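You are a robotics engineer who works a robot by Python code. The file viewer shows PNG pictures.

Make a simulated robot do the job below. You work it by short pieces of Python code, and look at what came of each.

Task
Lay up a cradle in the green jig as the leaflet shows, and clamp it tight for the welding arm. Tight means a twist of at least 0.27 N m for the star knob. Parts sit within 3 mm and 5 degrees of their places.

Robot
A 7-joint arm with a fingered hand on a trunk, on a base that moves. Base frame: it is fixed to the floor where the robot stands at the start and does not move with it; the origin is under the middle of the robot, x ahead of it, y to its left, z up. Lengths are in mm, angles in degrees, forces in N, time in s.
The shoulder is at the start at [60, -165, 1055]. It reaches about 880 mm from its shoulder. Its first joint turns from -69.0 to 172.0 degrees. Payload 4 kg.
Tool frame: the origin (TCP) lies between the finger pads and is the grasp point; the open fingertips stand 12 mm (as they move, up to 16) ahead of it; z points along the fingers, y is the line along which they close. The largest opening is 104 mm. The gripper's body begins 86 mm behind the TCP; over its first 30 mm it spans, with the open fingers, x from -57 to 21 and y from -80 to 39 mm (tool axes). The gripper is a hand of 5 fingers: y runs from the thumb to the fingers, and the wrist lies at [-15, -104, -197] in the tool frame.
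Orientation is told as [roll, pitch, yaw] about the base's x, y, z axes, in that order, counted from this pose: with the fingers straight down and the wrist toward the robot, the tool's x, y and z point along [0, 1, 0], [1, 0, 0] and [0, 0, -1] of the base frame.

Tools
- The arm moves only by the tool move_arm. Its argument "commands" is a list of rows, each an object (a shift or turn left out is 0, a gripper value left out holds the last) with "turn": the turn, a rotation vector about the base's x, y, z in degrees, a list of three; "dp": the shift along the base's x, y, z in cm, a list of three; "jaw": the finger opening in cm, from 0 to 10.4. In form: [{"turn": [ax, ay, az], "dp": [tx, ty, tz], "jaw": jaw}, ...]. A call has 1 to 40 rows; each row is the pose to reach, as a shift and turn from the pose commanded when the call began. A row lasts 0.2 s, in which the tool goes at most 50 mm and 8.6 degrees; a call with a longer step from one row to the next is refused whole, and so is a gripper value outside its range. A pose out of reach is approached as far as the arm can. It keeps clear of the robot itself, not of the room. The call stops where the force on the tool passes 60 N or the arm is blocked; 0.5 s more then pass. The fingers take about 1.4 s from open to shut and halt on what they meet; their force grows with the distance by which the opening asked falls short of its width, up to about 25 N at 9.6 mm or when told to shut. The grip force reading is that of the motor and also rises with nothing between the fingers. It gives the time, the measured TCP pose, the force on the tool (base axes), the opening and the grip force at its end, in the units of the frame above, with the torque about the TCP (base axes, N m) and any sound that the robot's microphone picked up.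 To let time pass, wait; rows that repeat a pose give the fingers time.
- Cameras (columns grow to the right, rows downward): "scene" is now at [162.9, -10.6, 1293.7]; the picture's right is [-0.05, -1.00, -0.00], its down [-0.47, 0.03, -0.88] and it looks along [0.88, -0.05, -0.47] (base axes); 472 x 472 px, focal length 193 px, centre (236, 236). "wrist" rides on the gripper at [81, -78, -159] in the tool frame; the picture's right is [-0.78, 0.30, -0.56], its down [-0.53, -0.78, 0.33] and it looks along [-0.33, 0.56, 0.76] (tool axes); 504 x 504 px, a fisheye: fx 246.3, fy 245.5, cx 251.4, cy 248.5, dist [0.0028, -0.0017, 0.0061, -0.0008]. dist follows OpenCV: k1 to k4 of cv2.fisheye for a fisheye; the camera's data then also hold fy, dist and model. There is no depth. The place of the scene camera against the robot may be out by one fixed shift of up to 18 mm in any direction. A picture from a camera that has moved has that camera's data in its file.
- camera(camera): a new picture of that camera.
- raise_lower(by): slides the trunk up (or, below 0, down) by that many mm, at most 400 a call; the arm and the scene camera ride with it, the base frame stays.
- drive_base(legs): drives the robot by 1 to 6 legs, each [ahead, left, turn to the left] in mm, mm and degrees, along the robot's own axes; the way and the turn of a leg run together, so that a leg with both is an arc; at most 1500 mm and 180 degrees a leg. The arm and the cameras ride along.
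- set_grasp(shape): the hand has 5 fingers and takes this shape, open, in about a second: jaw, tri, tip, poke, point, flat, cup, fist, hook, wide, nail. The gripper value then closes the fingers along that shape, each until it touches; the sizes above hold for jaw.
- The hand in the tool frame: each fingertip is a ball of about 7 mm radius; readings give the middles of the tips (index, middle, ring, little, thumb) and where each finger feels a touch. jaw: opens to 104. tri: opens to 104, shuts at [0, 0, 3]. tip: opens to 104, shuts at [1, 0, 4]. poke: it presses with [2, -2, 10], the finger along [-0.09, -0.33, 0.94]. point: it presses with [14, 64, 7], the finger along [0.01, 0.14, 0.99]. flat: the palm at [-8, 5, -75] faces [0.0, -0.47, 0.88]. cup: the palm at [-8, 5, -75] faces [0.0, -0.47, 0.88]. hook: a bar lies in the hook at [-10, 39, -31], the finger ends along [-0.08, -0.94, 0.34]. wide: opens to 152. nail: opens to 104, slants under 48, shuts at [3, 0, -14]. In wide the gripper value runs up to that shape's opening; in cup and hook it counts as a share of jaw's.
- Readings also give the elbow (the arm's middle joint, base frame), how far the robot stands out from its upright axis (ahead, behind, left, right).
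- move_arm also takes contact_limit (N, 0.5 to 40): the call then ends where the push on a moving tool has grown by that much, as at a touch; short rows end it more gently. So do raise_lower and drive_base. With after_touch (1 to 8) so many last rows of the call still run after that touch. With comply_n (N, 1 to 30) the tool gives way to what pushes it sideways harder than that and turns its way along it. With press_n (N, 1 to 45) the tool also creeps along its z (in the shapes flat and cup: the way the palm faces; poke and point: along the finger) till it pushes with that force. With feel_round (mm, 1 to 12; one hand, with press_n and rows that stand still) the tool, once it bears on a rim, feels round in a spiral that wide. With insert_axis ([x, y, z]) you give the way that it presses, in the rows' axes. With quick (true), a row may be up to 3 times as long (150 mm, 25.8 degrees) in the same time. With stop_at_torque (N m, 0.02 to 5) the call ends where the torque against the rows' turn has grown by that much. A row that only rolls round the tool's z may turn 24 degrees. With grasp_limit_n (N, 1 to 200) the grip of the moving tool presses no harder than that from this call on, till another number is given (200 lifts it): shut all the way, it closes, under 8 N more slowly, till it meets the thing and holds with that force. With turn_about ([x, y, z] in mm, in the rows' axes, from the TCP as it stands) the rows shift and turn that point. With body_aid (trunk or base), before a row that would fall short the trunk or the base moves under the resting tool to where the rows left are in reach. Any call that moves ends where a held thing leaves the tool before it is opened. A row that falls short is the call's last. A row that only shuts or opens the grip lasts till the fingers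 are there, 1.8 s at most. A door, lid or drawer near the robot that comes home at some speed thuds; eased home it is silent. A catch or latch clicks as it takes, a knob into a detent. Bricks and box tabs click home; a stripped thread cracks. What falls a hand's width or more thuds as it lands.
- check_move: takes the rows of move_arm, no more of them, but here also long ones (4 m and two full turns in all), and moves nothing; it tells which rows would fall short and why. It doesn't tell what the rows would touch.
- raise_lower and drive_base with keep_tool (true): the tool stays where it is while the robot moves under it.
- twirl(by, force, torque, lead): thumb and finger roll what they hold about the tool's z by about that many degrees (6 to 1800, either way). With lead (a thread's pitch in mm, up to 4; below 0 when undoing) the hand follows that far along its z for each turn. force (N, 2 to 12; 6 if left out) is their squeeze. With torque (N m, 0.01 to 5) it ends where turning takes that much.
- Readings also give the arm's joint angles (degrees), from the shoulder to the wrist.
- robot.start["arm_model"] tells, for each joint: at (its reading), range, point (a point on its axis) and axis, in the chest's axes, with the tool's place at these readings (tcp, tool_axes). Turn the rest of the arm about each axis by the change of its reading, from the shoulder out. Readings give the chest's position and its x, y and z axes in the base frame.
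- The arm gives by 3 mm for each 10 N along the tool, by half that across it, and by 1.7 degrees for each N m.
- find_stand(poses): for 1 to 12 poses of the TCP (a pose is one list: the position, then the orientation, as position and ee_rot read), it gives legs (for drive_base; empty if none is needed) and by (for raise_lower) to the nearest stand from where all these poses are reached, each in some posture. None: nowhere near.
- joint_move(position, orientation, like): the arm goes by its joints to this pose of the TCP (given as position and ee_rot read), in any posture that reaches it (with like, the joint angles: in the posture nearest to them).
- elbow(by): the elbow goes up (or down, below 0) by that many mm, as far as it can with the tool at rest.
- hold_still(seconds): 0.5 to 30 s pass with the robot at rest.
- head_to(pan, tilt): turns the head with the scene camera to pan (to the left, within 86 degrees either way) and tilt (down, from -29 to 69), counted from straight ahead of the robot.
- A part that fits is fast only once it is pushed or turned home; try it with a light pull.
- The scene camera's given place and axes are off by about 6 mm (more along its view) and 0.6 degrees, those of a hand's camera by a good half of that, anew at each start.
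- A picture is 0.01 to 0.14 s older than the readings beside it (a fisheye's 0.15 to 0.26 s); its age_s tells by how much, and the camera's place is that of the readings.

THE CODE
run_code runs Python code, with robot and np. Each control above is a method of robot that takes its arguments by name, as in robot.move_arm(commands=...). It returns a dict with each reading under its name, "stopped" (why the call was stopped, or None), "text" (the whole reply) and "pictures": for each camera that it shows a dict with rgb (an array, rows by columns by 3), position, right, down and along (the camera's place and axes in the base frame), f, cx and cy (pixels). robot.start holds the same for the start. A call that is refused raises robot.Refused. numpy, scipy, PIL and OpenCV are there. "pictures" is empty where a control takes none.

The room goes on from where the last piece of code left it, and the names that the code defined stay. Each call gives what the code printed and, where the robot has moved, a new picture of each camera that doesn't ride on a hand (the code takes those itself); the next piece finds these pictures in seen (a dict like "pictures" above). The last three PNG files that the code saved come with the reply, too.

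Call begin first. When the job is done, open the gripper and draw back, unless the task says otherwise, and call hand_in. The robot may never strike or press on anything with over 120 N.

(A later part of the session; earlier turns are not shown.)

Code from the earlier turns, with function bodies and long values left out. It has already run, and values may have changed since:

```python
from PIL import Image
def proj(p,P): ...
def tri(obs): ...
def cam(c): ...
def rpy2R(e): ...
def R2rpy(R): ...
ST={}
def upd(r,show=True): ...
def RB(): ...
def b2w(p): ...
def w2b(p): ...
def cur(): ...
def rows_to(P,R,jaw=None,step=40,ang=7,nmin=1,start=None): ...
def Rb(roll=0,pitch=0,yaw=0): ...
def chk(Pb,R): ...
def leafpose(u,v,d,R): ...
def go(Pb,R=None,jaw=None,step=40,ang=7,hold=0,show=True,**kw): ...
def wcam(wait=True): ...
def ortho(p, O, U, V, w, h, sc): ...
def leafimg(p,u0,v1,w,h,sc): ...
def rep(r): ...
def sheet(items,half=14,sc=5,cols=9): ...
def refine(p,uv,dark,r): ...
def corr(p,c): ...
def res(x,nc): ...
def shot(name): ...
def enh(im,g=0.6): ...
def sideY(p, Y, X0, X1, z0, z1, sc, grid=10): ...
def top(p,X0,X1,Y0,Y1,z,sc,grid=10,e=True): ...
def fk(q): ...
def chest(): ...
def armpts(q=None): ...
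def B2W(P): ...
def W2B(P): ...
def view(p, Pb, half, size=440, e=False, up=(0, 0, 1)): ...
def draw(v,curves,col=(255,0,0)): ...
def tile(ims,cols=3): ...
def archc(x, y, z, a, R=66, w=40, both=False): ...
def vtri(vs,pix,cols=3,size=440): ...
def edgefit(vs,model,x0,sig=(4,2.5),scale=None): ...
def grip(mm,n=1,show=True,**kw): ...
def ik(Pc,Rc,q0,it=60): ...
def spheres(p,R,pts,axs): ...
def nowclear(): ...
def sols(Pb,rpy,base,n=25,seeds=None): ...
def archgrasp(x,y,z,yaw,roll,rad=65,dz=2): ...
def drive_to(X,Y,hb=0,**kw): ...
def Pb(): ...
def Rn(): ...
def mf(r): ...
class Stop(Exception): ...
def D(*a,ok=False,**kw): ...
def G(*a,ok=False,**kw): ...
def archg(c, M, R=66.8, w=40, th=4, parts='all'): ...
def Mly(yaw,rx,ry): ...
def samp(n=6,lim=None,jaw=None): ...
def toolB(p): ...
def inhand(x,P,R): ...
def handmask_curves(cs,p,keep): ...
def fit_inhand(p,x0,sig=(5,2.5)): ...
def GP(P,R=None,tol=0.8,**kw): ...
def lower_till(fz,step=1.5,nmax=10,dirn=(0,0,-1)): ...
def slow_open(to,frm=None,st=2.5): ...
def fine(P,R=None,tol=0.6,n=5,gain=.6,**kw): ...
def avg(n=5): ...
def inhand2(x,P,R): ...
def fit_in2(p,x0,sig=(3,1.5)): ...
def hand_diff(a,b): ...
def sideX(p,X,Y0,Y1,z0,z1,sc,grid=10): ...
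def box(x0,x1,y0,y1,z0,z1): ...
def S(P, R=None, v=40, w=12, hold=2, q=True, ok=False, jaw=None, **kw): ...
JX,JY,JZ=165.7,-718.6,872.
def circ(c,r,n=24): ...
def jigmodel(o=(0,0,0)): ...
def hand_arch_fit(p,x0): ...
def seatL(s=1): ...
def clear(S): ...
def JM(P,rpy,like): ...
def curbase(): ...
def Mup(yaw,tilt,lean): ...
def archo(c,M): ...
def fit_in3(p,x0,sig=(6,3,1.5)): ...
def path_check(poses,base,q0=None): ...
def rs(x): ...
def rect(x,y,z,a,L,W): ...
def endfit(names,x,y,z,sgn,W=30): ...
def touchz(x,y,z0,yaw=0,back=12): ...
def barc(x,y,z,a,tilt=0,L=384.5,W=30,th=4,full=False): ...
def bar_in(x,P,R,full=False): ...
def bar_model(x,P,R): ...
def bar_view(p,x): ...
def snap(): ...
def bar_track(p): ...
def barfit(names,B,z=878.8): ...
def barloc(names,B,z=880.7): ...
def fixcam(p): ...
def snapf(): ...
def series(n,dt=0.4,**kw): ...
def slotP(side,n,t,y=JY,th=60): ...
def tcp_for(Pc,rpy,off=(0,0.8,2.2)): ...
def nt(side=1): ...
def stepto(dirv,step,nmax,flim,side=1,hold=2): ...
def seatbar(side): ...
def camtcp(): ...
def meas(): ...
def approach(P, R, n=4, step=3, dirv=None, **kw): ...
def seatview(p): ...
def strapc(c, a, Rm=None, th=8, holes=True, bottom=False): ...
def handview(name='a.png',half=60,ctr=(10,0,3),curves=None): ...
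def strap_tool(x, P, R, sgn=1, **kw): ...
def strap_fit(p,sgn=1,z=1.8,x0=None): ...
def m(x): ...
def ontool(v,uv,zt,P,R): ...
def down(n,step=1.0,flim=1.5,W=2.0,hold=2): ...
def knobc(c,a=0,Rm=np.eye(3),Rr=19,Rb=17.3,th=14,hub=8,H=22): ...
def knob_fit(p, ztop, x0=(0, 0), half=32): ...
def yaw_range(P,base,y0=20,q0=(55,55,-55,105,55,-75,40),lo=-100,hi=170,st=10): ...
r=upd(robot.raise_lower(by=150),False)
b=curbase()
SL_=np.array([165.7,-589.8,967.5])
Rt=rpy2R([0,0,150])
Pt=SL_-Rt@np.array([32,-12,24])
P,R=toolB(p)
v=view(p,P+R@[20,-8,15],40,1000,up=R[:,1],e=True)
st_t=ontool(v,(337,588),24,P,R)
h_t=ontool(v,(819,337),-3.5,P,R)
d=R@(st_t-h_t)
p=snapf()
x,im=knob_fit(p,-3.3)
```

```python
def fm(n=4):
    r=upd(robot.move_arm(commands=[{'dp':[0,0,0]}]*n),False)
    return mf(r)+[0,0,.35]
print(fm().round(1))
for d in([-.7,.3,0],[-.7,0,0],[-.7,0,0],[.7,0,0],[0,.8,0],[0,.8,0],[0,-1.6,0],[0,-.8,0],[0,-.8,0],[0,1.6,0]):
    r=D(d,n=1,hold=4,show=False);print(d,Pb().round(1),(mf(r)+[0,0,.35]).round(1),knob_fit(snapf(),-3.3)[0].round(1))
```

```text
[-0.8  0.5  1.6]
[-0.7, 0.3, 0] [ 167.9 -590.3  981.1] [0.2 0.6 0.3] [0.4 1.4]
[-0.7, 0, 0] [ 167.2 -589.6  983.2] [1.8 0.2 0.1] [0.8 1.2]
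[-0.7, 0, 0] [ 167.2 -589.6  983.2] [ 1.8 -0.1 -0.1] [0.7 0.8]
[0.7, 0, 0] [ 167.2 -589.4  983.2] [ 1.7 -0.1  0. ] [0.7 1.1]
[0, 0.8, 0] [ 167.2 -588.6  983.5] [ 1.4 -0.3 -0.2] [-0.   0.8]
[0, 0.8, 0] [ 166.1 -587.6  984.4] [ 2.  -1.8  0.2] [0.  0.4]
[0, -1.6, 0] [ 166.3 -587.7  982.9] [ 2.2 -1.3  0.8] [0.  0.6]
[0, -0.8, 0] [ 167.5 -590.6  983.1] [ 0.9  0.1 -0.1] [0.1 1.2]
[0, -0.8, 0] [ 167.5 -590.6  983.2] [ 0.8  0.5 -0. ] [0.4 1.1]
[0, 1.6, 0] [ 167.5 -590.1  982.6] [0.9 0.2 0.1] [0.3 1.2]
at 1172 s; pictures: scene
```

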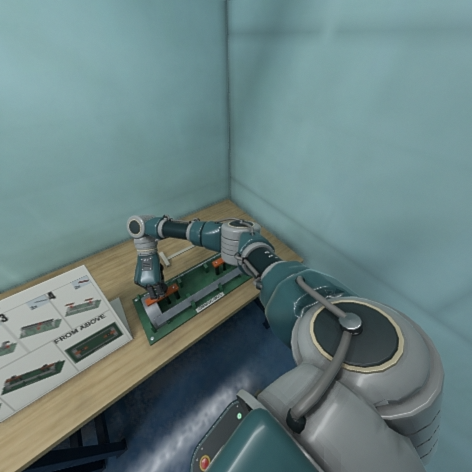

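```python
D([.7,0,0],n=1,hold=2,show=False)
print(down(8,.8,2.5,W=0.35,hold=3))
p=snapf();x,im=knob_fit(p,-3.3);print(x,ST['touch']);Image.fromarray(im).save('a.png');print(r['text'])
```

```text
[ 167.3 -588.4  982.5] [ 0.7 -0.4 -0.1] 30.0 14.1
   [ 167.1 -588.8  982. ] [ 1.4 -0.1  0.8] 30.0 15.0
   [ 166.3 -589.6  980.6] [ 1.6 -0.2  0.4] 30.0 14.5
   [ 168.  -588.4  980.6] [-0.   0.4  0. ] 30.0 14.5
   [ 167.9 -588.7  979.2] [ 0.1 -0.1  0.3] 30.0 14.1
   [ 167.9 -588.9  979.2] [-0.1 -0.1  0.4] 30.0 14.3
   [ 167.3 -587.9  976.5] [-0.1  0.2  0.2] 30.0 14.3
   [ 168.8 -588.6  976.5] [ 0.4 -0.1 -0.2] 29.8 14.3
False
[0.45 0.77] [[7.8, 18.3, 4.3], [-6.5, 17.3, 2.6], None, None, [1.0, -18.4, 3.7]]
time_s: 1171.6
position: [801.7, -621.3, 982.6]
ee_rot: [0.1, 0.0, 166.9]
ft_force: [0.9, -0.7, -1.1]
mean force: [0.78, 0.4, -0.21]
ft_torque: [0.01, 0.0, 0.01]
opening: 30.0
finger_force: 14.4
shape: tri
fingertips: [[9.1, 23.1, 3.7], [-8.9, 21.9, 2.3], [-25.3, -5.5, -65.0], [-37.4, -5.3, -69.8], [-0.1, -22.6, 3.6]]
touch: [[8.4, 18.4, 4.5], [-6.6, 16.4, 3.2], -, -, [0.7, -18.0, 2.9]]
joint angles: [60.5, 26.9, -67.9, 57.5, 97.1, -98.4, -114.7]
elbow: [694.3, -863.7, 1234.3]
joints allow a turn about the tool's z of: [210.0, -70.0]
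trunk travel left (down, up): [-875.0, 35.0]
robot x, y, heading: [259.6, -732.6, 24.7]
stands out: [687.0, 240.0, 240.0, 382.0]
chest position: [268.2, -731.3, 1380.9]
chest axes: [[0.9088, 0.4172, -0.0033], [-0.4172, 0.9088, 0.0024], [0.004, -0.0008, 1.0]]
head pan, tilt: [-44.9, 45.1]
at 1180 s; pictures: scene, a.png
```

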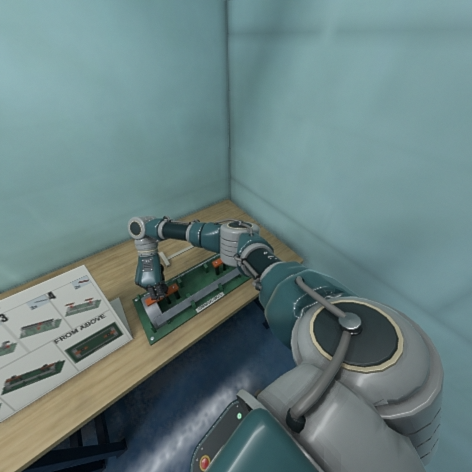

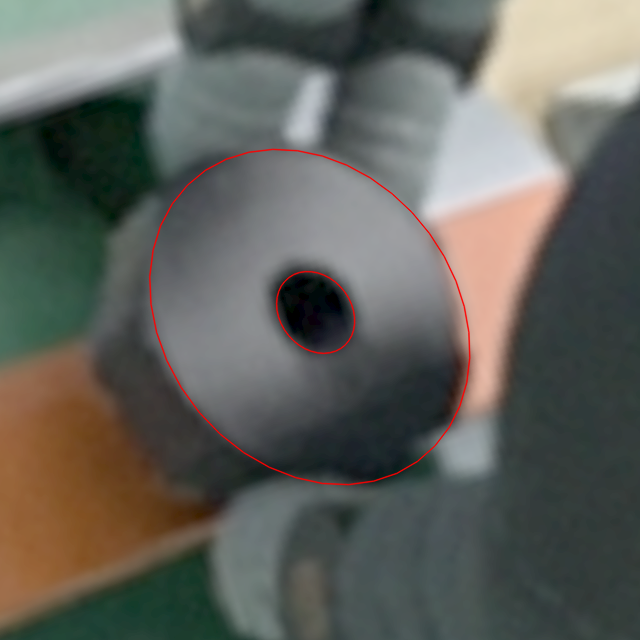

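```python
print(down(10,.8,2.5,W=0.35,hold=3))
p=snapf();x,im=knob_fit(p,-3.3);print(x,ST['touch']);Image.fromarray(im).save('a.png')
```

```text
[ 168.8 -588.8  976.6] [0.3 0.1 0.1] 29.7 13.1
   [ 168.  -589.2  975.8] [-0.   0.2 -0.4] 29.7 13.4
   [ 167.9 -588.9  974.2] [ 0.5  0.5 -0.4] 29.7 13.3
   [ 167.8 -589.   974.2] [-0.4  1.1 -0.2] 29.7 14.1
   [ 167.8 -588.8  973.9] [ 0.2 -0.1  1.8] 29.7 13.6
   [ 168.4 -590.   972.4] [1.3 0.  3.8] 29.5 19.0
True
[0.29 0.94] [[8.7, 16.9, 4.5], [-8.1, 17.4, 2.7], None, None, [1.1, -17.4, 2.5]]
at 1185 s; pictures: scene, a.png
```

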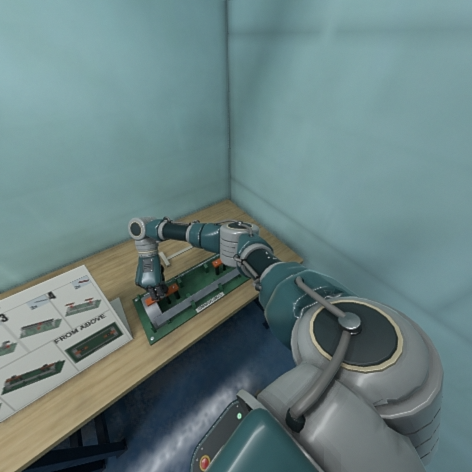

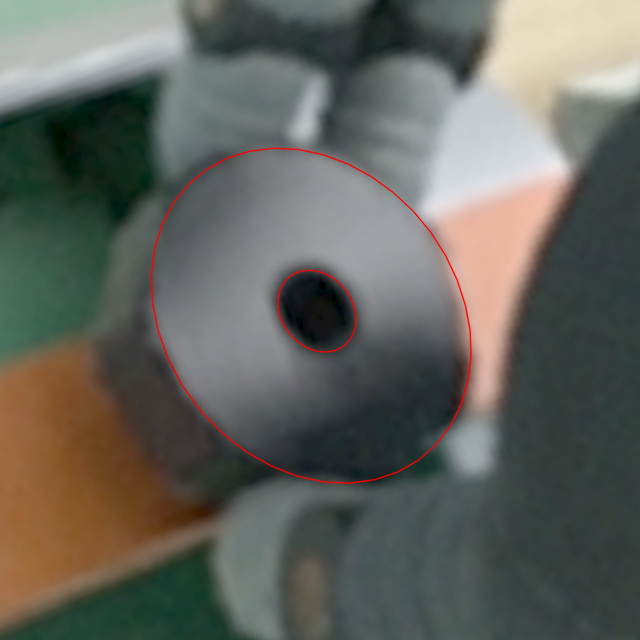

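```python
def turn(a,dz=0,off=(0.3,1.0),step=6,hold=3,dxy=(0,0),**kw):
    n=int(np.ceil(abs(a)/step));ta=RB()@Rn()@np.array([off[0],off[1],0]);d=RB()@np.array([dxy[0],dxy[1],dz])/10
    rows=[{'turn':[0,0,float(a*k/n)],'dp':[float(x) for x in d*k/n]} for k in range(1,n+1)]
    r=upd(robot.move_arm(commands=rows+[rows[-1]]*hold,turn_about=[float(x) for x in ta],**kw),False)
    ex=[l for l in r['text'].split('\n') if l.split(':')[0] not in ('time_s','position','ee_rot','ft_force','ft_torque','opening','finger_force','shape','fingertips','joint angles','elbow','trunk travel left (down, up)','robot x, y, heading','stands out','chest position','chest axes','head pan, tilt',"joints allow a turn about the tool's z of",'touch','mean force')]
    print('yaw %.0f'%R2rpy(Rn())[2],Pb().round(1),'F',mf(r).round(1),'Tz',r['ft_torque'][2],'op',r['opening'],r['finger_force'],'stop',r['stopped'],ex,min(nowclear().values()))
    return r
for i in range(3):
    r=turn(-30,-.1,stop_at_torque=.15)
    if r['stopped']: break
p=snapf();x,im=knob_fit(p,-3.3);print(x,ST['touch'],ST['joint angles']);Image.fromarray(im).save('a.png')
```

```text
yaw 120 [ 168.8 -591.3  973. ] F [2.1 0.  1.7] Tz 0.03 op 29.0 18.5 stop None [] 80
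yaw 90 [ 167.8 -589.7  973.4] F [ 3.1 -2.5  3.5] Tz 0.04 op 29.0 18.1 stop None [] 77
yaw 60 [ 167.5 -591.6  973.4] F [ 2.1 -2.1  3.6] Tz 0.04 op 28.0 15.5 stop None [] 79
[0.78 0.89] [[7.8, 18.9, 4.1], [-6.8, 17.3, 4.3], None, None, [0.1, -18.0, 2.5]] [43.3, 49.0, -61.3, 95.9, 69.6, -47.9, -15.4]
at 1191 s; pictures: scene, a.png
```

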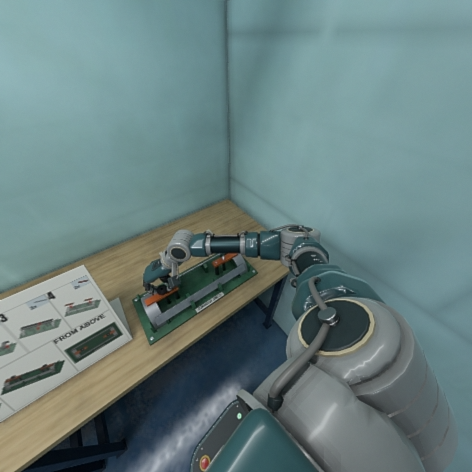

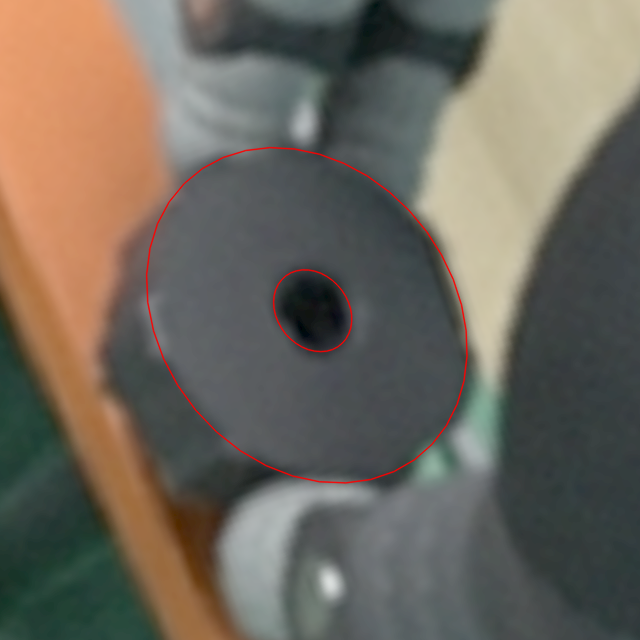

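```python
f=mf(r)
for i in range(3):
    r=turn(-27,-.1,stop_at_torque=.15,dxy=np.clip(f[:2]*.25,-.7,.7));f=mf(r)
    if r['stopped']: break
print(ST['joint angles'],nowclear())
for i in range(4):
    r=D([0,0,.7],n=1,hold=3,show=False);print(Pb().round(1),mf(r).round(1))
    if mf(r)[2]<-2: break
p=snapf();x,im=knob_fit(p,-3.3);print(x,ST['touch']);Image.fromarray(im).save('a.png')
```

```text
yaw 33 [ 167.  -591.5  973.7] F [ 1.2 -4.3  4.1] Tz 0.09 op 28.7 16.5 stop None [] 79
yaw 6 [ 166.7 -590.1  972.9] F [-0.  -3.8  2.7] Tz 0.0 op 29.1 17.5 stop None [] 79
yaw -21 [ 166.  -591.3  973.1] F [-0.8 -2.4  4.7] Tz 0.02 op 29.0 17.7 stop None [] 78
[31.2, 31.4, -51.2, 104.8, 7.3, -91.9, 76.8] {'leaf': 113, 'back': 445, 'right': 309, 'table': 175, 'jig': 78}
[ 166.1 -591.4  973.2] [-1.8 -1.7  2.9]
[ 166.1 -591.5  973.2] [-2.  -1.5  2.7]
[ 166.1 -591.6  973.3] [-2.  -1.8  1.1]
[ 164.6 -591.8  973.5] [-1.2 -2.5 -1.7]
[1.16 0.92] [[8.1, 18.9, 4.3], [-6.7, 16.5, 2.9], None, None, [1.7, -18.4, 3.3]]
at 1200 s; pictures: scene, a.png
```

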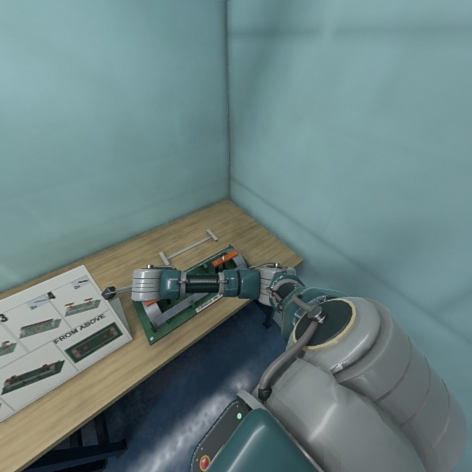

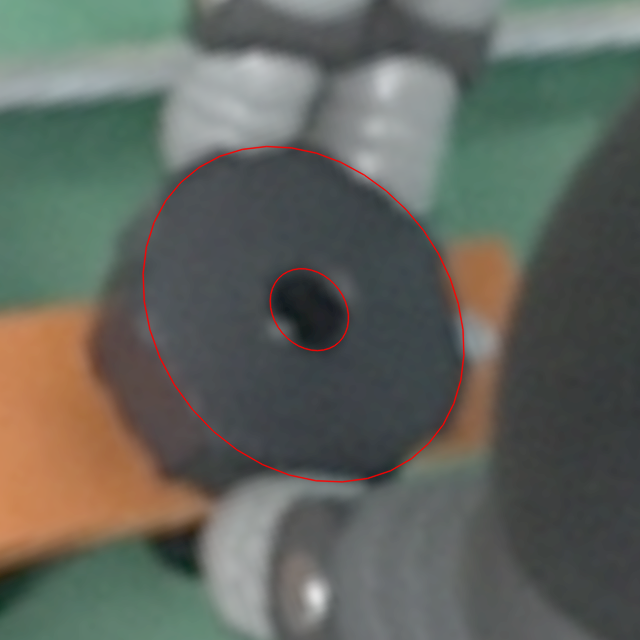

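```python
def release():
    for j in(28,34,48): r=grip(j,2,show=False)
    print('released',r['opening'],mf(r).round(1))
def wind(to,dz=0,dxy=(0,0)):
    a=(to-R2rpy(Rn())[2])
    n=int(np.clip(np.ceil(abs(a)*1.57/12),4,37));s=(1-np.cos(np.pi*np.arange(1,n+1)/n))/2
    d=RB()@np.array([dxy[0],dxy[1],dz])/10
    rows=[{'turn':[0,0,float(a*k)],'dp':[float(x) for x in d*k]} for k in s]
    r=upd(robot.move_arm(commands=rows+[rows[-1]]*3),False);rep(r);print('   q',ST['joint angles'],nowclear())
    if r['stopped'] or 'out of reach' in r['text']: raise Stop('wind')
D([0,0,-.7],n=1,hold=1,show=False)
release()
p=snapf();x,im0=knob_fit(p,-3.3);print(x)
wind(150,dz=-.5,dxy=(1.5,2))
p=snapf();x,im=knob_fit(p,-3.3);print(x);Image.fromarray(np.hstack([im0,im])).save('a.png')
```

```text
released 48.0 [-0.  -0.2 -0.1]
[ 0.48 -0.32]
t 1208.2 stop None | Pb [ 168.24 -589.03  972.6 ] rpy [  0.1   0.1 150. ] F [0.9 0.  0.1] T [ 0.    0.   -0.03] open 48.2 ff 0.1 elb [  -8. -791. 1232.]
    ['mean force: [0.02, -0.03, -0.14]']
   q [60.7, 26.5, -69.6, 56.1, 97.7, -97.1, -116.0] {'leaf': 112, 'back': 291, 'right': 355, 'table': 178, 'jig': 80}
[0.18 0.97]
at 1208 s; pictures: scene, a.png
```

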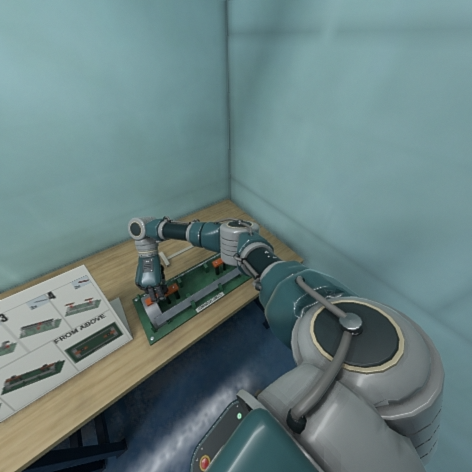

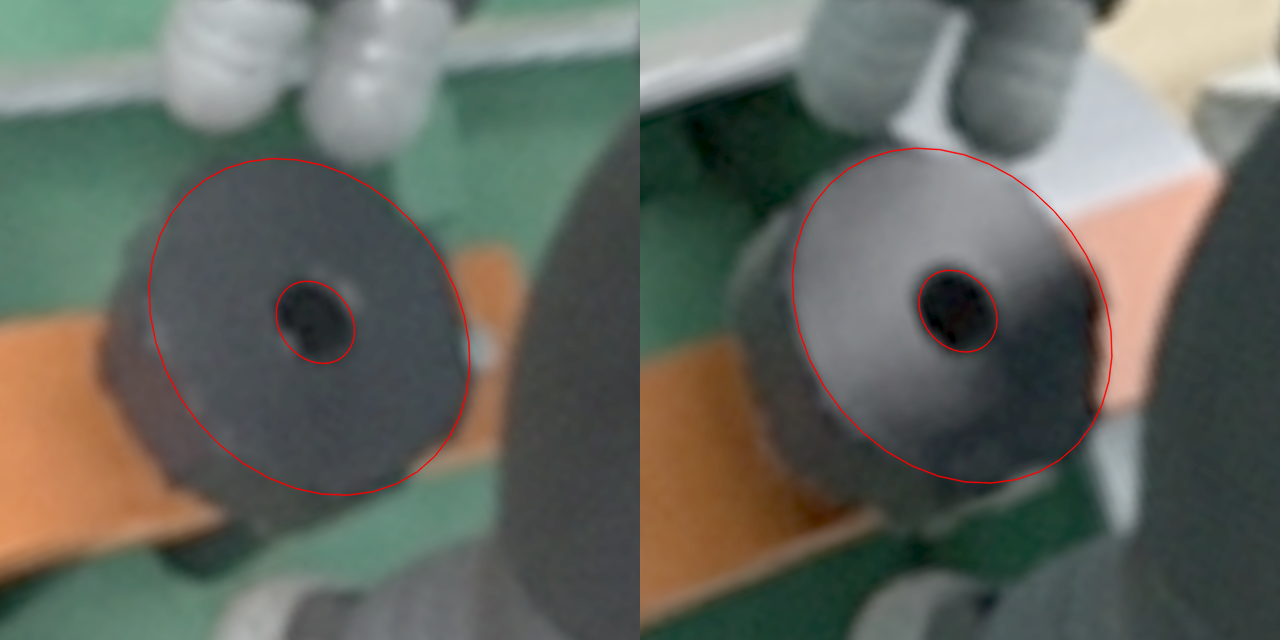

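```python
def regrip(j=22):
    for jj in(38,32,27,j): r=grip(jj,2,show=False)
    print('grip',r['opening'],r['finger_force'],mf(r).round(1),r['ft_torque'],r.get('touch'));return r
def stroke(total=170,n=5,ff=(-1.5,-2.5),lim=.15,push=1.5):
    f=fm(3)
    for i in range(n):
        dz=-1.25*total/n/360+float(np.clip((f[2]-push)*.15,-.4,.4))
        r=turn(-total/n,dz,stop_at_torque=lim,dxy=np.array(ff)/n+np.clip(f[:2]*.2,-.6,.6));f=mf(r)
        if r['stopped'] or r['ft_torque'][2]>lim: return False
    return True
regrip()
print(stroke())
p=snapf();x,im=knob_fit(p,-3.3);print(x,ST['touch']);Image.fromarray(im).save('a.png')
```

```text
grip 28.2 18.4 [ 2.2 -0.2 -0.1] [0.02, 0.02, 0.01] [[7.6, 18.5, 4.6], [-6.6, 17.5, 3.0], None, None, [0.5, -18.1, 2.1]]
yaw 116 [ 168.7 -590.   973. ] F [2.8 0.3 0.6] Tz 0.06 op 28.7 18.0 stop None [] 80
yaw 82 [ 166.9 -591.2  971.6] F [ 1.1 -1.5  1.5] Tz 0.04 op 28.7 17.9 stop None [] 79
yaw 48 [ 167.2 -592.5  973.2] F [ 1.2 -3.3  1.7] Tz 0.04 op 28.9 18.2 stop None [] 79
yaw 14 [ 164.9 -592.8  973.1] F [ 1.3 -1.3  0.3] Tz 0.0 op 28.8 17.6 stop None [] 79
yaw -20 [ 166.4 -591.6  972.6] F [-1.6 -0.2  1.1] Tz 0.01 op 28.7 17.1 stop None [] 78
True
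[1.72 0.84] [[7.2, 18.6, 3.8], [-7.2, 17.2, 3.8], None, None, [1.7, -18.1, 3.9]]
at 1223 s; pictures: scene, a.png
```

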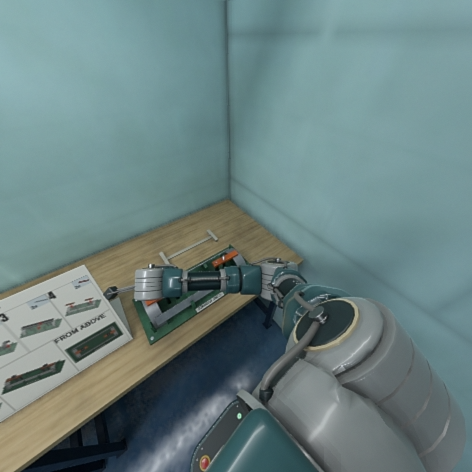

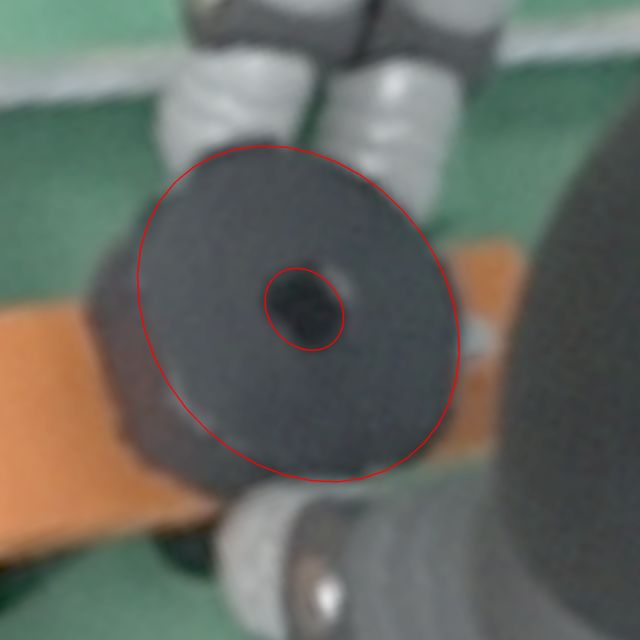

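```python
D([-.5,0,0],n=1,hold=1,show=False)
tot=0
for i in range(7):
    r=D([0,0,.7],n=1,hold=3,show=False);tot+=.7;print(Pb().round(1),mf(r).round(1))
    if mf(r)[2]<-4: break
print(tot)
```

```text
[ 166.5 -591.6  972.6] [-2.4  0.8  1.6]
[ 166.5 -591.7  972.8] [-2.   0.9 -0.3]
[ 166.5 -591.7  973. ] [-1.7  0.5  0.2]
[ 164.5 -593.1  973.4] [-0.2  0.  -0.9]
[ 164.6 -593.1  973.8] [-1.1  0.5 -5.5]
3.5
at 1228 s; pictures: scene
```

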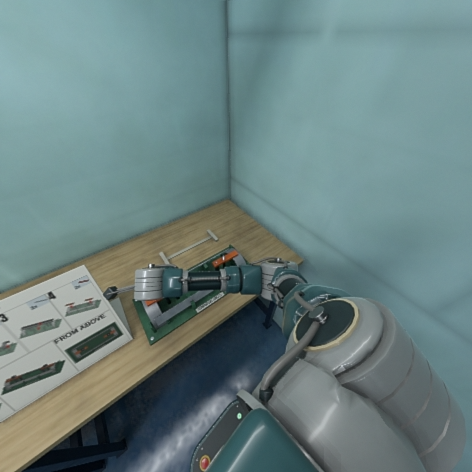

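```python
D([0,0,-2],n=1,hold=2,show=False)
def recentre(ztop=-3.3):
    p=snapf();x,im=knob_fit(p,ztop);e=np.array([x[0]-.4,x[1]-.8,0]);print('knob in tool',x.round(1))
    if np.linalg.norm(e)>5: Image.fromarray(im).save('a.png');raise Stop('knob off')
    if np.linalg.norm(e)>.8: D(Rn()@e,n=1,hold=2,show=False)
for k in range(3):
    release();wind(150,dz=-.3,dxy=(2,3));recentre();regrip()
    if not stroke(ff=(-2,-3)): break
p=snapf();x,im=knob_fit(p,-3.3);print(x,ST['touch']);Image.fromarray(im).save('a.png')
```

```text
released 47.6 [ 0.  -0.2  0.4]
t 1238.1 stop None | Pb [ 168.22 -589.75  972.  ] rpy [  0.1  -0.3 149.8] F [-0.6 -0.6 -0.6] T [ 0.   -0.02 -0.01] open 47.6 ff 0.1 elb [  -6. -789. 1238.]
    ['mean force: [0.0, -0.12, 0.36]']
   q [61.5, 26.7, -71.7, 55.8, 99.6, -96.2, -116.4] {'leaf': 114, 'back': 290, 'right': 352, 'table': 175, 'jig': 78}
knob in tool [0.1 0.6]
grip 29.0 14.8 [ 1.2 -0.6 -0.1] [0.04, 0.02, 0.0] [[7.3, 17.5, 4.4], [-5.2, 16.8, 2.5], None, None, [0.0, -17.9, 2.9]]
yaw 116 [ 167.9 -590.1  972.3] F [1.8 0.7 0.1] Tz 0.03 op 29.5 19.2 stop None [] 77
yaw 82 [ 166.  -590.2  972.1] F [ 3.4  1.6 -0.1] Tz 0.02 op 28.5 17.0 stop None [] 77
yaw 48 [ 165.6 -590.6  971.8] F [ 1.2 -0.6  1.4] Tz 0.02 op 29.4 13.0 stop None [] 77
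yaw 14 [ 166.1 -592.   972.4] F [ 0.6 -0.2  1.2] Tz -0.01 op 28.7 11.4 stop None [] 77
yaw -20 [ 163.7 -591.5  972.6] F [3.  1.1 0.3] Tz 0.05 op 28.9 18.3 stop None [] 78
released 47.9 [ 0.   0.1 -0.2]
t 1261.5 stop None | Pb [ 167.05 -587.09  971.8 ] rpy [ -0.1  -0.2 150. ] F [-1.2  0.6 -0.3] T [-0.01  0.04  0.03] open 47.6 ff 0.0 elb [  -4. -791. 1242.]
    ['mean force: [-0.06, -0.1, -0.16]']
   q [62.4, 26.9, -74.0, 55.7, 101.4, -95.1, -116.8] {'leaf': 113, 'back': 291, 'right': 352, 'table': 175, 'jig': 77}
knob in tool [0.4 0. ]
grip 28.0 17.9 [ 1.7 -0.3  0.1] [-0.04, 0.0, 0.02] [[7.5, 18.0, 3.9], [-6.8, 16.4, 3.5], None, None, [0.1, -18.3, 3.1]]
yaw 116 [ 167.8 -589.1  971.8] F [3.2 0.  0.3] Tz 0.07 op 28.1 15.3 stop None [] 76
yaw 82 [ 168.9 -589.5  971.1] F [ 5.1 -0.7  0.5] Tz 0.03 op 28.4 15.9 stop None [] 77
yaw 48 [ 169.2 -591.4  970.6] F [ 4.2 -1.9 -0. ] Tz 0.03 op 28.4 16.3 stop None [] 77
yaw 14 [ 167.4 -593.   970.1] F [ 2.4 -2.3  0.8] Tz 0.01 op 28.5 17.4 stop None [] 77
yaw -20 [ 164.6 -592.2  970.8] F [-2.1 -1.7  3. ] Tz 0.05 op 28.9 17.8 stop None [] 78
released 47.1 [-0.1 -0.2 -0.1]
t 1284.1 stop None | Pb [ 168.16 -589.94  969.5 ] rpy [  0.    0.1 150.1] F [ 0.1 -0.  -0.1] T [-0.06 -0.01  0.  ] open 47.3 ff 0.1 elb [  -3. -791. 1246.]
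    ['mean force: [0.04, 0.32, -0.26]']
   q [63.3, 27.2, -76.2, 55.6, 102.7, -94.0, -117.1] {'leaf': 114, 'back': 291, 'right': 351, 'table': 175, 'jig': 78}
knob in tool [-1.6  2.4]
grip 27.4 15.7 [ 3.  -0.7  0.4] [-0.01, -0.01, 0.04] [[8.1, 18.5, 4.2], [-5.3, 16.3, 2.3], None, None, [0.5, -18.6, 2.8]]
yaw 116 [ 169.9 -587.6  970.3] F [ 4.  -0.8  0.2] Tz 0.06 op 28.0 15.6 stop None [] 77
yaw 82 [ 168.9 -590.2  968.3] F [ 4.8 -4.1  1.4] Tz 0.03 op 28.0 14.9 stop None [] 75
yaw 48 [ 169.5 -592.8  969.5] F [ 5.4 -3.8  0.2] Tz 0.0 op 28.8 17.6 stop None [] 75
yaw 14 [ 166.2 -592.9  967.9] F [ 2.  -4.6  1.8] Tz 0.05 op 28.6 17.9 stop None [] 74
yaw -20 [ 164.5 -593.7  969.3] F [-2.1 -5.3  3.2] Tz 0.01 op 27.8 15.9 stop None [] 76
[2.47 1.18] [[7.2, 17.5, 3.9], [-6.7, 15.9, 3.3], None, None, [1.4, -18.5, 3.6]]
at 1300 s; pictures: scene, a.png
```

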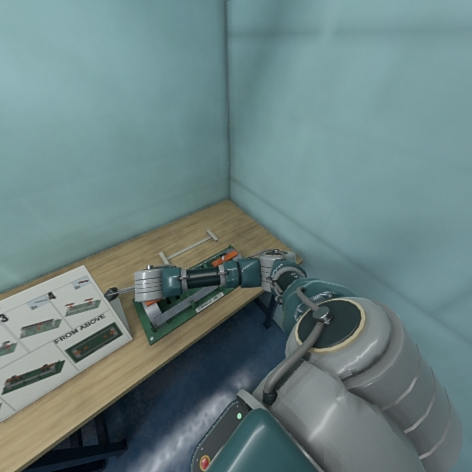

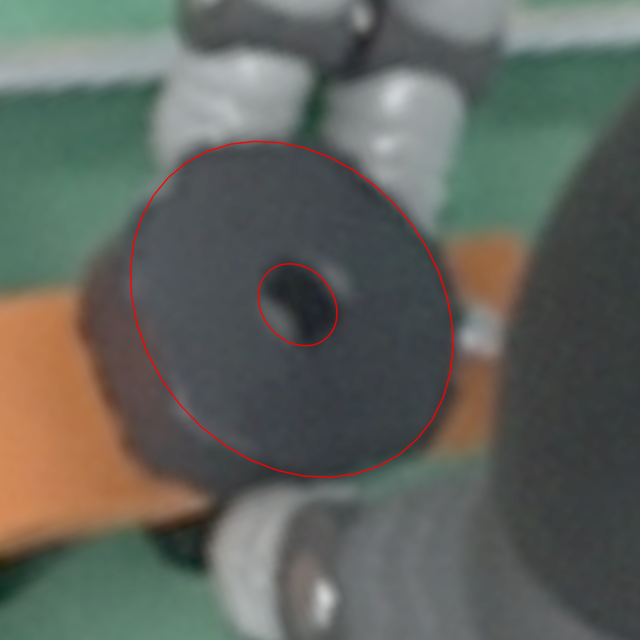

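```python
def stroke(total=170,n=5,ff=(-2,-3),lim=.15,ztop=-3.8,push=.5):
    f=fm(3);e=np.zeros(3)
    for i in range(n):
        dz=-1.25*total/n/360+float(np.clip((f[2]-push)*.15,-.4,.4))
        r=turn(-total/n,dz,stop_at_torque=lim,dxy=np.array(ff)/n+np.clip(e[:2]*.6,-.8,.8));f=mf(r)
        x,_=knob_fit(snapf(),ztop);e=Rn()@np.array([x[0]-.3,x[1]-.3,0]);print('     knob',x.round(1),'F tool',(Rn().T@f).round(1))
        if r['stopped'] or r['ft_torque'][2]>lim: return False
    return True
def recentre(ztop=-3.8):
    p=snapf();x,im=knob_fit(p,ztop);e=np.array([x[0]-.3,x[1]-.3,0]);print('knob in tool',x.round(1))
    if np.linalg.norm(e)>5: Image.fromarray(im).save('a.png');raise Stop('knob off')
    if np.linalg.norm(e)>.8: D(Rn()@e,n=1,hold=2,show=False)
release();recentre()
for k in range(2):
    if k: release()
    wind(150,dz=0,dxy=(2,3));recentre();regrip()
    if not stroke(): break
p=snapf();x,im=knob_fit(p,-3.8);print(x,ST['touch']);Image.fromarray(im).save('a.png')
```

```text
released 47.3 [-0.3  0.3  0.1]
knob in tool [ 2.3 -0.1]
t 1310.8 stop None | Pb [ 168.89 -586.19  967.2 ] rpy [ -0.1   0.2 150.1] F [-0.5  0.1  1.2] T [ 0.01 -0.01  0.02] open 47.3 ff 0.0 elb [  -4. -788. 1244.]
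    ['mean force: [-0.1, -0.34, -0.19]']
   q [63.1, 26.4, -76.3, 54.6, 102.5, -93.6, -117.4] {'leaf': 110, 'back': 291, 'right': 356, 'table': 171, 'jig': 74}
knob in tool [2.5 1.5]
grip 27.9 18.2 [ 2.6 -1.6  0.3] [-0.01, -0.01, -0.04] [[6.7, 18.1, 4.5], [-6.7, 15.2, 2.0], None, None, [0.0, -18.3, 2.1]]
yaw 116 [ 167.  -590.2  966.6] F [ 4.6 -2.2  0.4] Tz 0.03 op 28.1 17.1 stop None [] 73
     knob [-1.7  2.1] F tool [-3.1 -4.  -0.4]
yaw 82 [ 167.4 -590.9  966.7] F [ 5.8 -3.1 -2. ] Tz 0.04 op 28.0 15.7 stop None [] 72
     knob [-1.6  1.1] F tool [-6.2 -2.2  1.9]
yaw 48 [ 166.9 -591.   968. ] F [ 5.3 -3.5  0.4] Tz 0.03 op 28.2 16.5 stop None [] 73
     knob [-0.7  1.5] F tool [-6.3  1.  -0.4]
yaw 14 [ 167.4 -591.1  966.7] F [ 2.4 -5.5 -0.1] Tz -0.05 op 28.9 16.8 stop None [] 73
     knob [-0.7  2. ] F tool [-6.   1.   0.1]
yaw -20 [ 164.4 -591.3  965.4] F [ 1.  -2.8 -0.2] Tz 0.08 op 29.0 18.1 stop None [] 72
     knob [-0.9  2.5] F tool [-2.3  1.9  0.2]
released 47.9 [ 0.2 -0.2 -0.4]
t 1334.8 stop None | Pb [ 167.13 -586.49  967.7 ] rpy [  0.    0.2 149.9] F [-0.2 -0.2 -0.2] T [-0.02 -0.03  0.  ] open 47.9 ff 0.1 elb [   1. -791. 1250.]
    ['mean force: [-0.31, -0.13, 0.32]']
   q [64.4, 27.0, -79.2, 55.4, 104.9, -92.5, -117.3] {'leaf': 110, 'back': 292, 'right': 354, 'table': 171, 'jig': 74}
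knob in tool [ 1.8 -0. ]
grip 28.0 17.3 [ 2.5 -1.1  0. ] [-0.01, 0.01, 0.0] [[8.2, 16.2, 3.5], [-7.4, 14.9, 2.9], None, None, [-0.4, -18.9, 2.2]]
yaw 116 [ 168.  -587.7  968.7] F [ 5.  -1.   0.3] Tz 0.05 op 27.9 15.5 stop None [] 74
     knob [0.5 0.9] F tool [-4.  -3.1 -0.3]
yaw 82 [ 168.6 -590.4  966.6] F [ 6.7 -2.   0. ] Tz 0.01 op 27.9 15.6 stop None [] 73
     knob [0.1 1.2] F tool [-6.9 -1.1 -0. ]
yaw 48 [ 167.1 -591.6  967.4] F [ 6.3 -3.5  0.4] Tz 0.03 op 28.2 16.0 stop None [] 74
     knob [0.9 1.2] F tool [-7.   1.6 -0.3]
yaw 14 [ 165.8 -591.1  968.1] F [ 5.6 -5.9  0. ] Tz -0.02 op 28.2 16.2 stop None [] 74
     knob [1.  2.1] F tool [-7.1  4.  -0. ]
yaw -20 [ 165.  -590.2  968.6] F [ 1.5 -6.4  1.7] Tz 0.02 op 28.1 16.1 stop None [] 75
     knob [0.6 1.8] F tool [-5.5  3.6 -1.7]
[0.4  1.78] [[6.3, 19.1, 4.2], [-8.3, 17.5, 4.4], None, None, [-0.5, -17.3, 2.9]]
at 1350 s; pictures: scene, a.png
```

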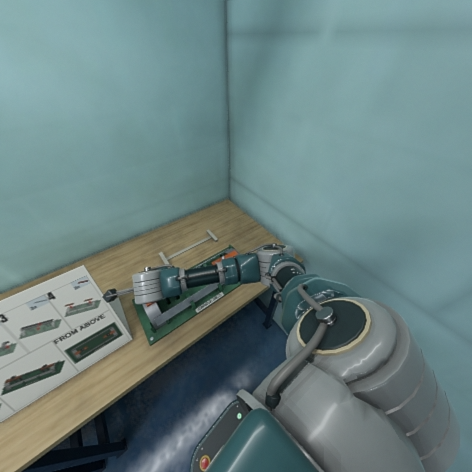

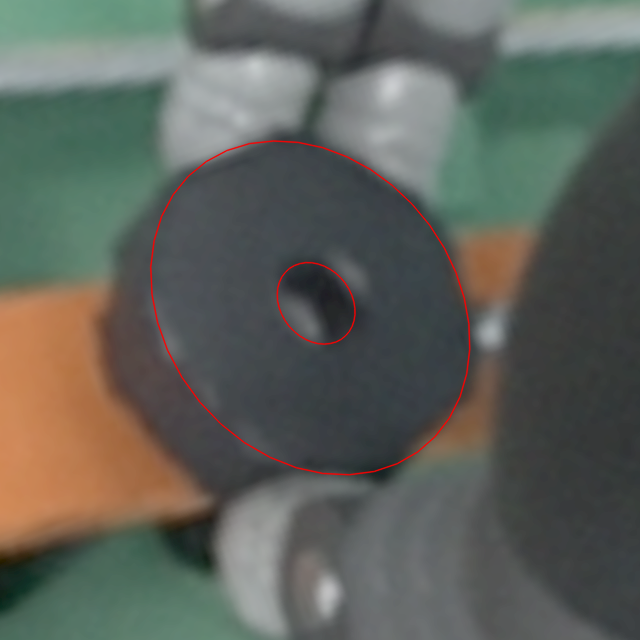

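```python
release()
D([0,0,35],n=4,hold=1)
S([130,-660,1010],[0,-25,0],v=60,w=20,hold=1)
S([135,-672,975],[0,-55,0],v=60,w=20)
p=shot('kL1')
v=view(p,[166,-590,955],45,1000,e=True)
Image.fromarray(v['rgb']).save('b.png')
Image.fromarray(draw(v,knobc([166,-590.5,974])+strapc([JX,JY+128.3,951],90,th=9,bottom=True,holes=False),(0,255,255))).save('a.png')
```

```text
released 45.8 [ 0.4 -0.1 -0.1]
t 1355.8 stop None | Pb [ 164.87 -589.77 1002.5 ] rpy [ -0.   -0.1 -20.2] F [-1.   0.2 -0.2] T [-0.01  0.02  0.01] open 45.8 ff 0.1 elb [ -78. -857. 1179.]
t 1358.7 stop None | Pb [ 128.65 -659.01 1008.6 ] rpy [  0.1 -25.    0.4] F [-1.3 -0.8 -1.3] T [ 0.02  0.01 -0.02] open 45.8 ff 0.0 elb [-163. -961. 1225.]
    q [30.0, 60.2, -71.0, 124.6, -17.2, -67.9, 92.1] {'leaf': 249, 'back': 520, 'right': 180, 'table': 189, 'jig': 141}
t 1361.6 stop None | Pb [ 135.44 -672.69  975.7 ] rpy [ -0.3 -55.    0.3] F [ 0.1 -0.4  0.9] T [-0.    0.02  0.  ] open 45.8 ff 0.1 elb [-190. -940. 1172.]
    ['mean force: [0.48, -0.11, -0.02]']
    q [18.2, 52.5, -75.7, 105.5, -67.8, -73.6, 120.1] {'leaf': 233, 'back': 543, 'right': 203, 'table': 104, 'jig': 81}
at 1362 s; pictures: scene, b.png, a.png
```

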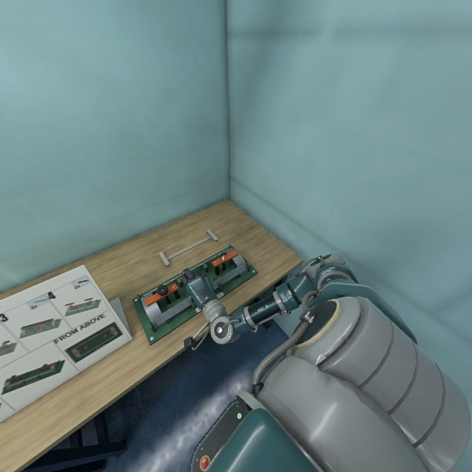

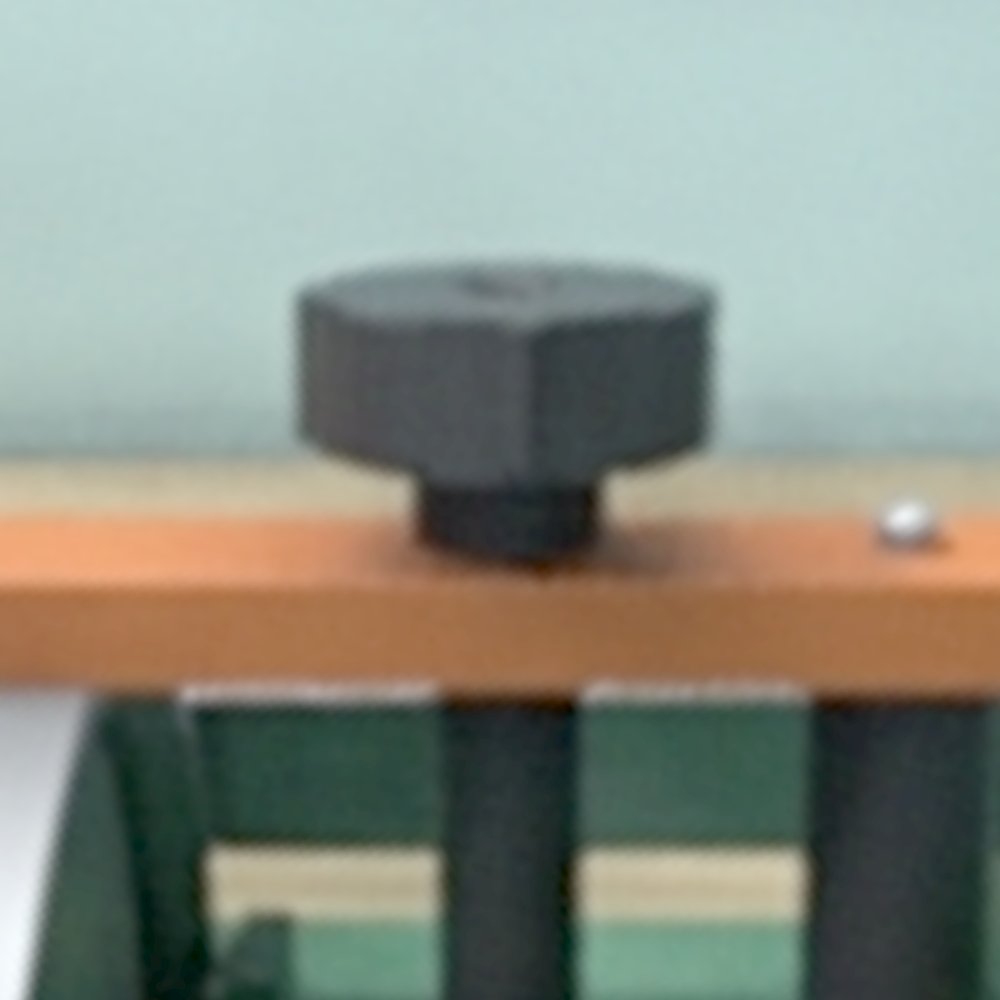

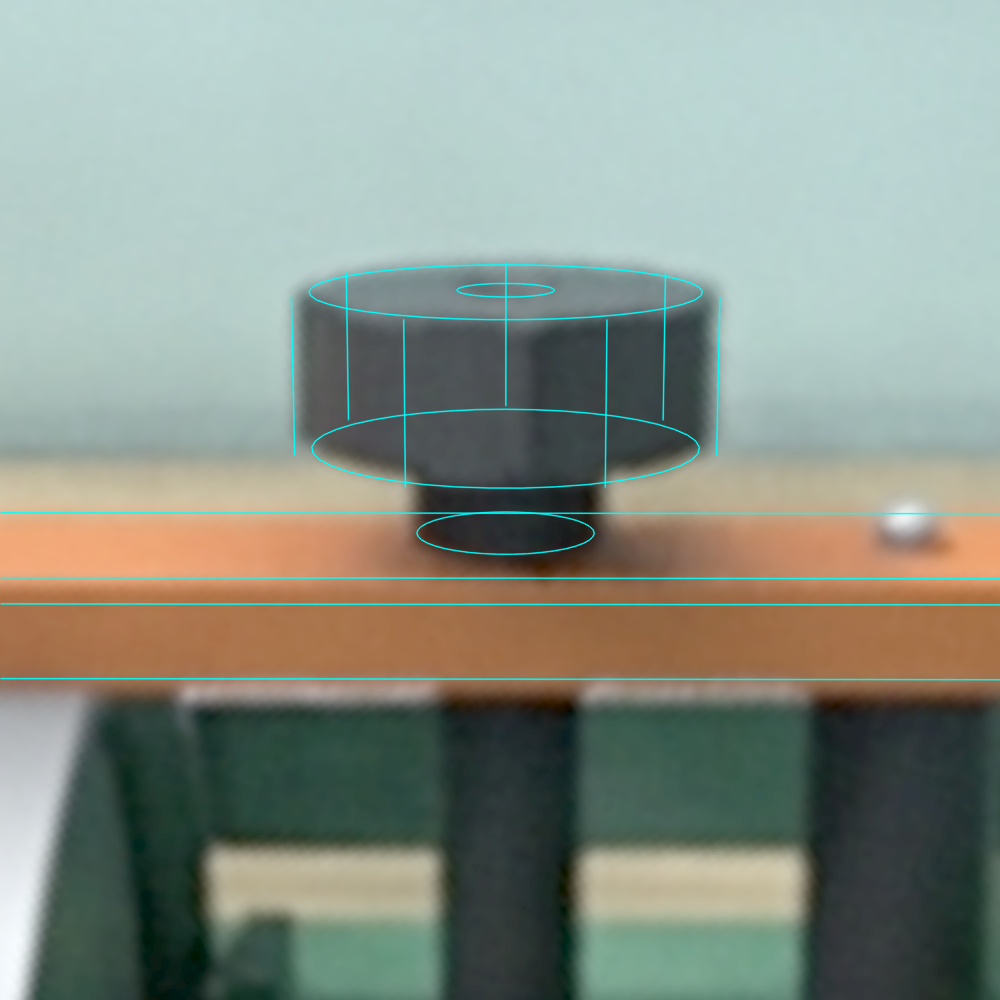

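```python
S([130,-660,1015],[0,-25,0],v=60,w=20,hold=1,q=False)
S([167,-590,1010],[0,0,60],v=60,w=30,hold=1,jaw=48)
S([168,-588.8,1000],[0,0,150],v=60,w=40,hold=1)
approach([168,-588.8,971],[0,0,150],n=3,step=4)
def knob_fit2(p,ztop,half=32):
    # uses the head's outline as well as the hole (the stud now shows in the bore)
    P,R=toolB(p);v=view(p,P+R@[0,0,ztop],half,640,up=R[:,1],e=True)
    x,_=knob_fit(p,ztop)
    return x,draw(v,knobc(P+R@[x[0],x[1],ztop],Rb=18)[:3],(255,0,0))
p=snapf();x,im=knob_fit2(p,-3.3);print(x);Image.fromarray(im).save('a.png')
```

```text
t 1364.9 stop None | Pb [ 129.17 -659.69 1015.7 ] rpy [  0.1 -25.1  -0.2] F [-0.7  0.   0.5] T [-0.02 -0.01  0.03] open 45.8 ff 0.1 elb [-166. -964. 1224.]
t 1368.6 stop None | Pb [ 168.75 -590.75 1009.1 ] rpy [-0.1 -0.  59.9] F [ 0.3 -0.3 -0.8] T [-0.01  0.01  0.  ] open 45.8 ff 0.2 elb [ -59. -926. 1314.]
    q [70.9, 53.9, -94.5, 99.3, 78.9, -35.5, -6.5] {'leaf': 165, 'back': 409, 'right': 216, 'table': 213, 'jig': 113}
t 1372.7 stop None | Pb [ 167.65 -587.17 1000.1 ] rpy [  0.2  -0.2 150.1] F [-0.3  0.1  0.5] T [ 0.02 -0.01  0.02] open 45.8 ff 0.0 elb [   8. -800. 1287.]
    q [71.4, 29.4, -89.0, 59.2, 114.0, -90.3, -115.9] {'leaf': 115, 'back': 291, 'right': 342, 'table': 202, 'jig': 103}
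t 1374.0 stop None | Pb [ 168.67 -591.04  982.9 ] rpy [ -0.3   0.4 149.9] F [-0.2 -0.6  0.9] T [0.02 0.01 0.06] open 45.8 ff 0.0 elb [   5. -799. 1276.]
    ['mean force: [0.02, 0.12, -0.84]']
approach: now [ 167.15 -587.93  971.  ] [  0.2  -0.3 149.9] target [ 168.  -588.8  971. ]
[ 2.   -0.09]
at 1377 s; pictures: scene, a.png
```

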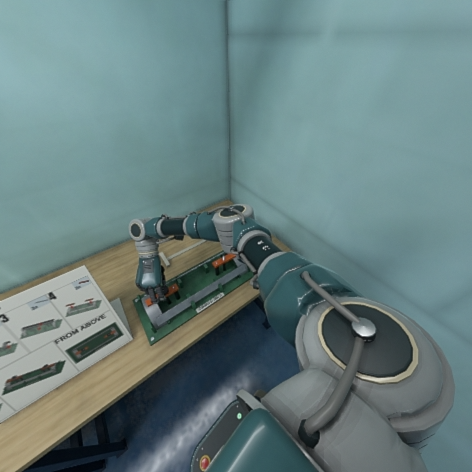

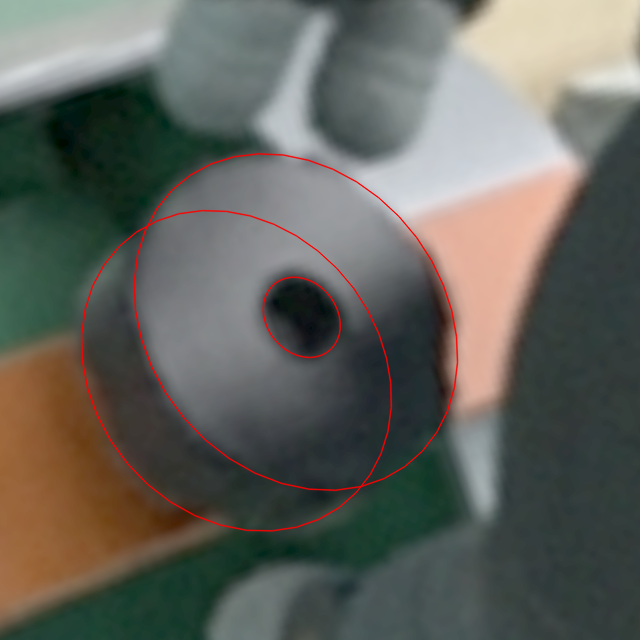

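```python
def tq(n=4):
    T=[];F=[]
    for i in range(n):
        r=upd(robot.move_arm(commands=[{'dp':[0,0,0]}]),False);T.append(r['ft_torque']);F.append(r['ft_force'])
    return np.mean(T,0),RB().T@np.mean(F,0)
T0,F0=tq(6);print('zero',T0.round(3),F0.round(1))
D(Rn()@np.array([1.3,-.6,0]),n=1,hold=2,show=False)
regrip()
for i in range(10):
    r=turn(-17,-.06,step=3.5,off=(.6,.5),stop_at_torque=.15,dxy=(-.2,-.3))
    if r['stopped'] or r['ft_torque'][2]>.13: break
T,F=tq(6);print(T.round(3),F.round(1),ST['touch'])
p=snapf();x,im=knob_fit2(p,-3.3);print(x);Image.fromarray(im).save('a.png')
```

```text
zero [ 0.01 -0.01 -0.  ] [ 0.2 -0.1 -0.2]
grip 29.2 14.1 [ 1.1 -0.8  0.2] [-0.06, -0.04, 0.0] [[7.9, 17.6, 3.4], [-8.1, 17.3, 2.9], None, None, [-0.5, -18.2, 3.5]]
yaw 133 [ 165.9 -591.   972. ] F [ 1.  -2.   0.7] Tz 0.0 op 28.8 19.4 stop None [] 77
yaw 116 [ 165.3 -591.4  971.8] F [ 1.  -0.8  0.8] Tz 0.03 op 30.3 14.7 stop None [] 76
yaw 99 [ 166.5 -591.7  971.2] F [0.7 1.4 1.6] Tz 0.02 op 29.5 19.1 stop None [] 77
yaw 82 [ 166.5 -592.2  970.9] F [-0.2  2.5  1.3] Tz 0.0 op 29.4 19.7 stop None [] 77
yaw 65 [ 165.3 -591.3  970.8] F [-0.7  1.9  0.4] Tz 0.04 op 29.7 19.1 stop None [] 76
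yaw 48 [ 165.2 -591.   971.1] F [-0.5  2.6 -0.2] Tz 0.04 op 29.4 18.1 stop None [] 78
yaw 31 [ 164.9 -590.6  971. ] F [-0.4  4.5 -0.1] Tz 0.04 op 29.3 18.4 stop None [] 77
yaw 14 [ 165.5 -590.   971.9] F [1.1 4.4 0.1] Tz 0.05 op 28.6 17.2 stop None [] 78
yaw -3 [ 165.3 -589.9  971.9] F [ 2.8  5.7 -0.3] Tz 0.04 op 28.6 17.1 stop None [] 77
yaw -20 [ 165.3 -589.8  971.9] F [ 2.7  7.3 -0.2] Tz 0.05 op 28.4 16.3 stop None [] 78
[0.04 0.   0.03] [2.1 7.4 0.2] [[7.8, 17.7, 4.2], [-7.1, 17.2, 4.2], None, None, [-0.2, -17.4, 3.1]]
[ 2.19 -0.25]
at 1404 s; pictures: scene, a.png
```

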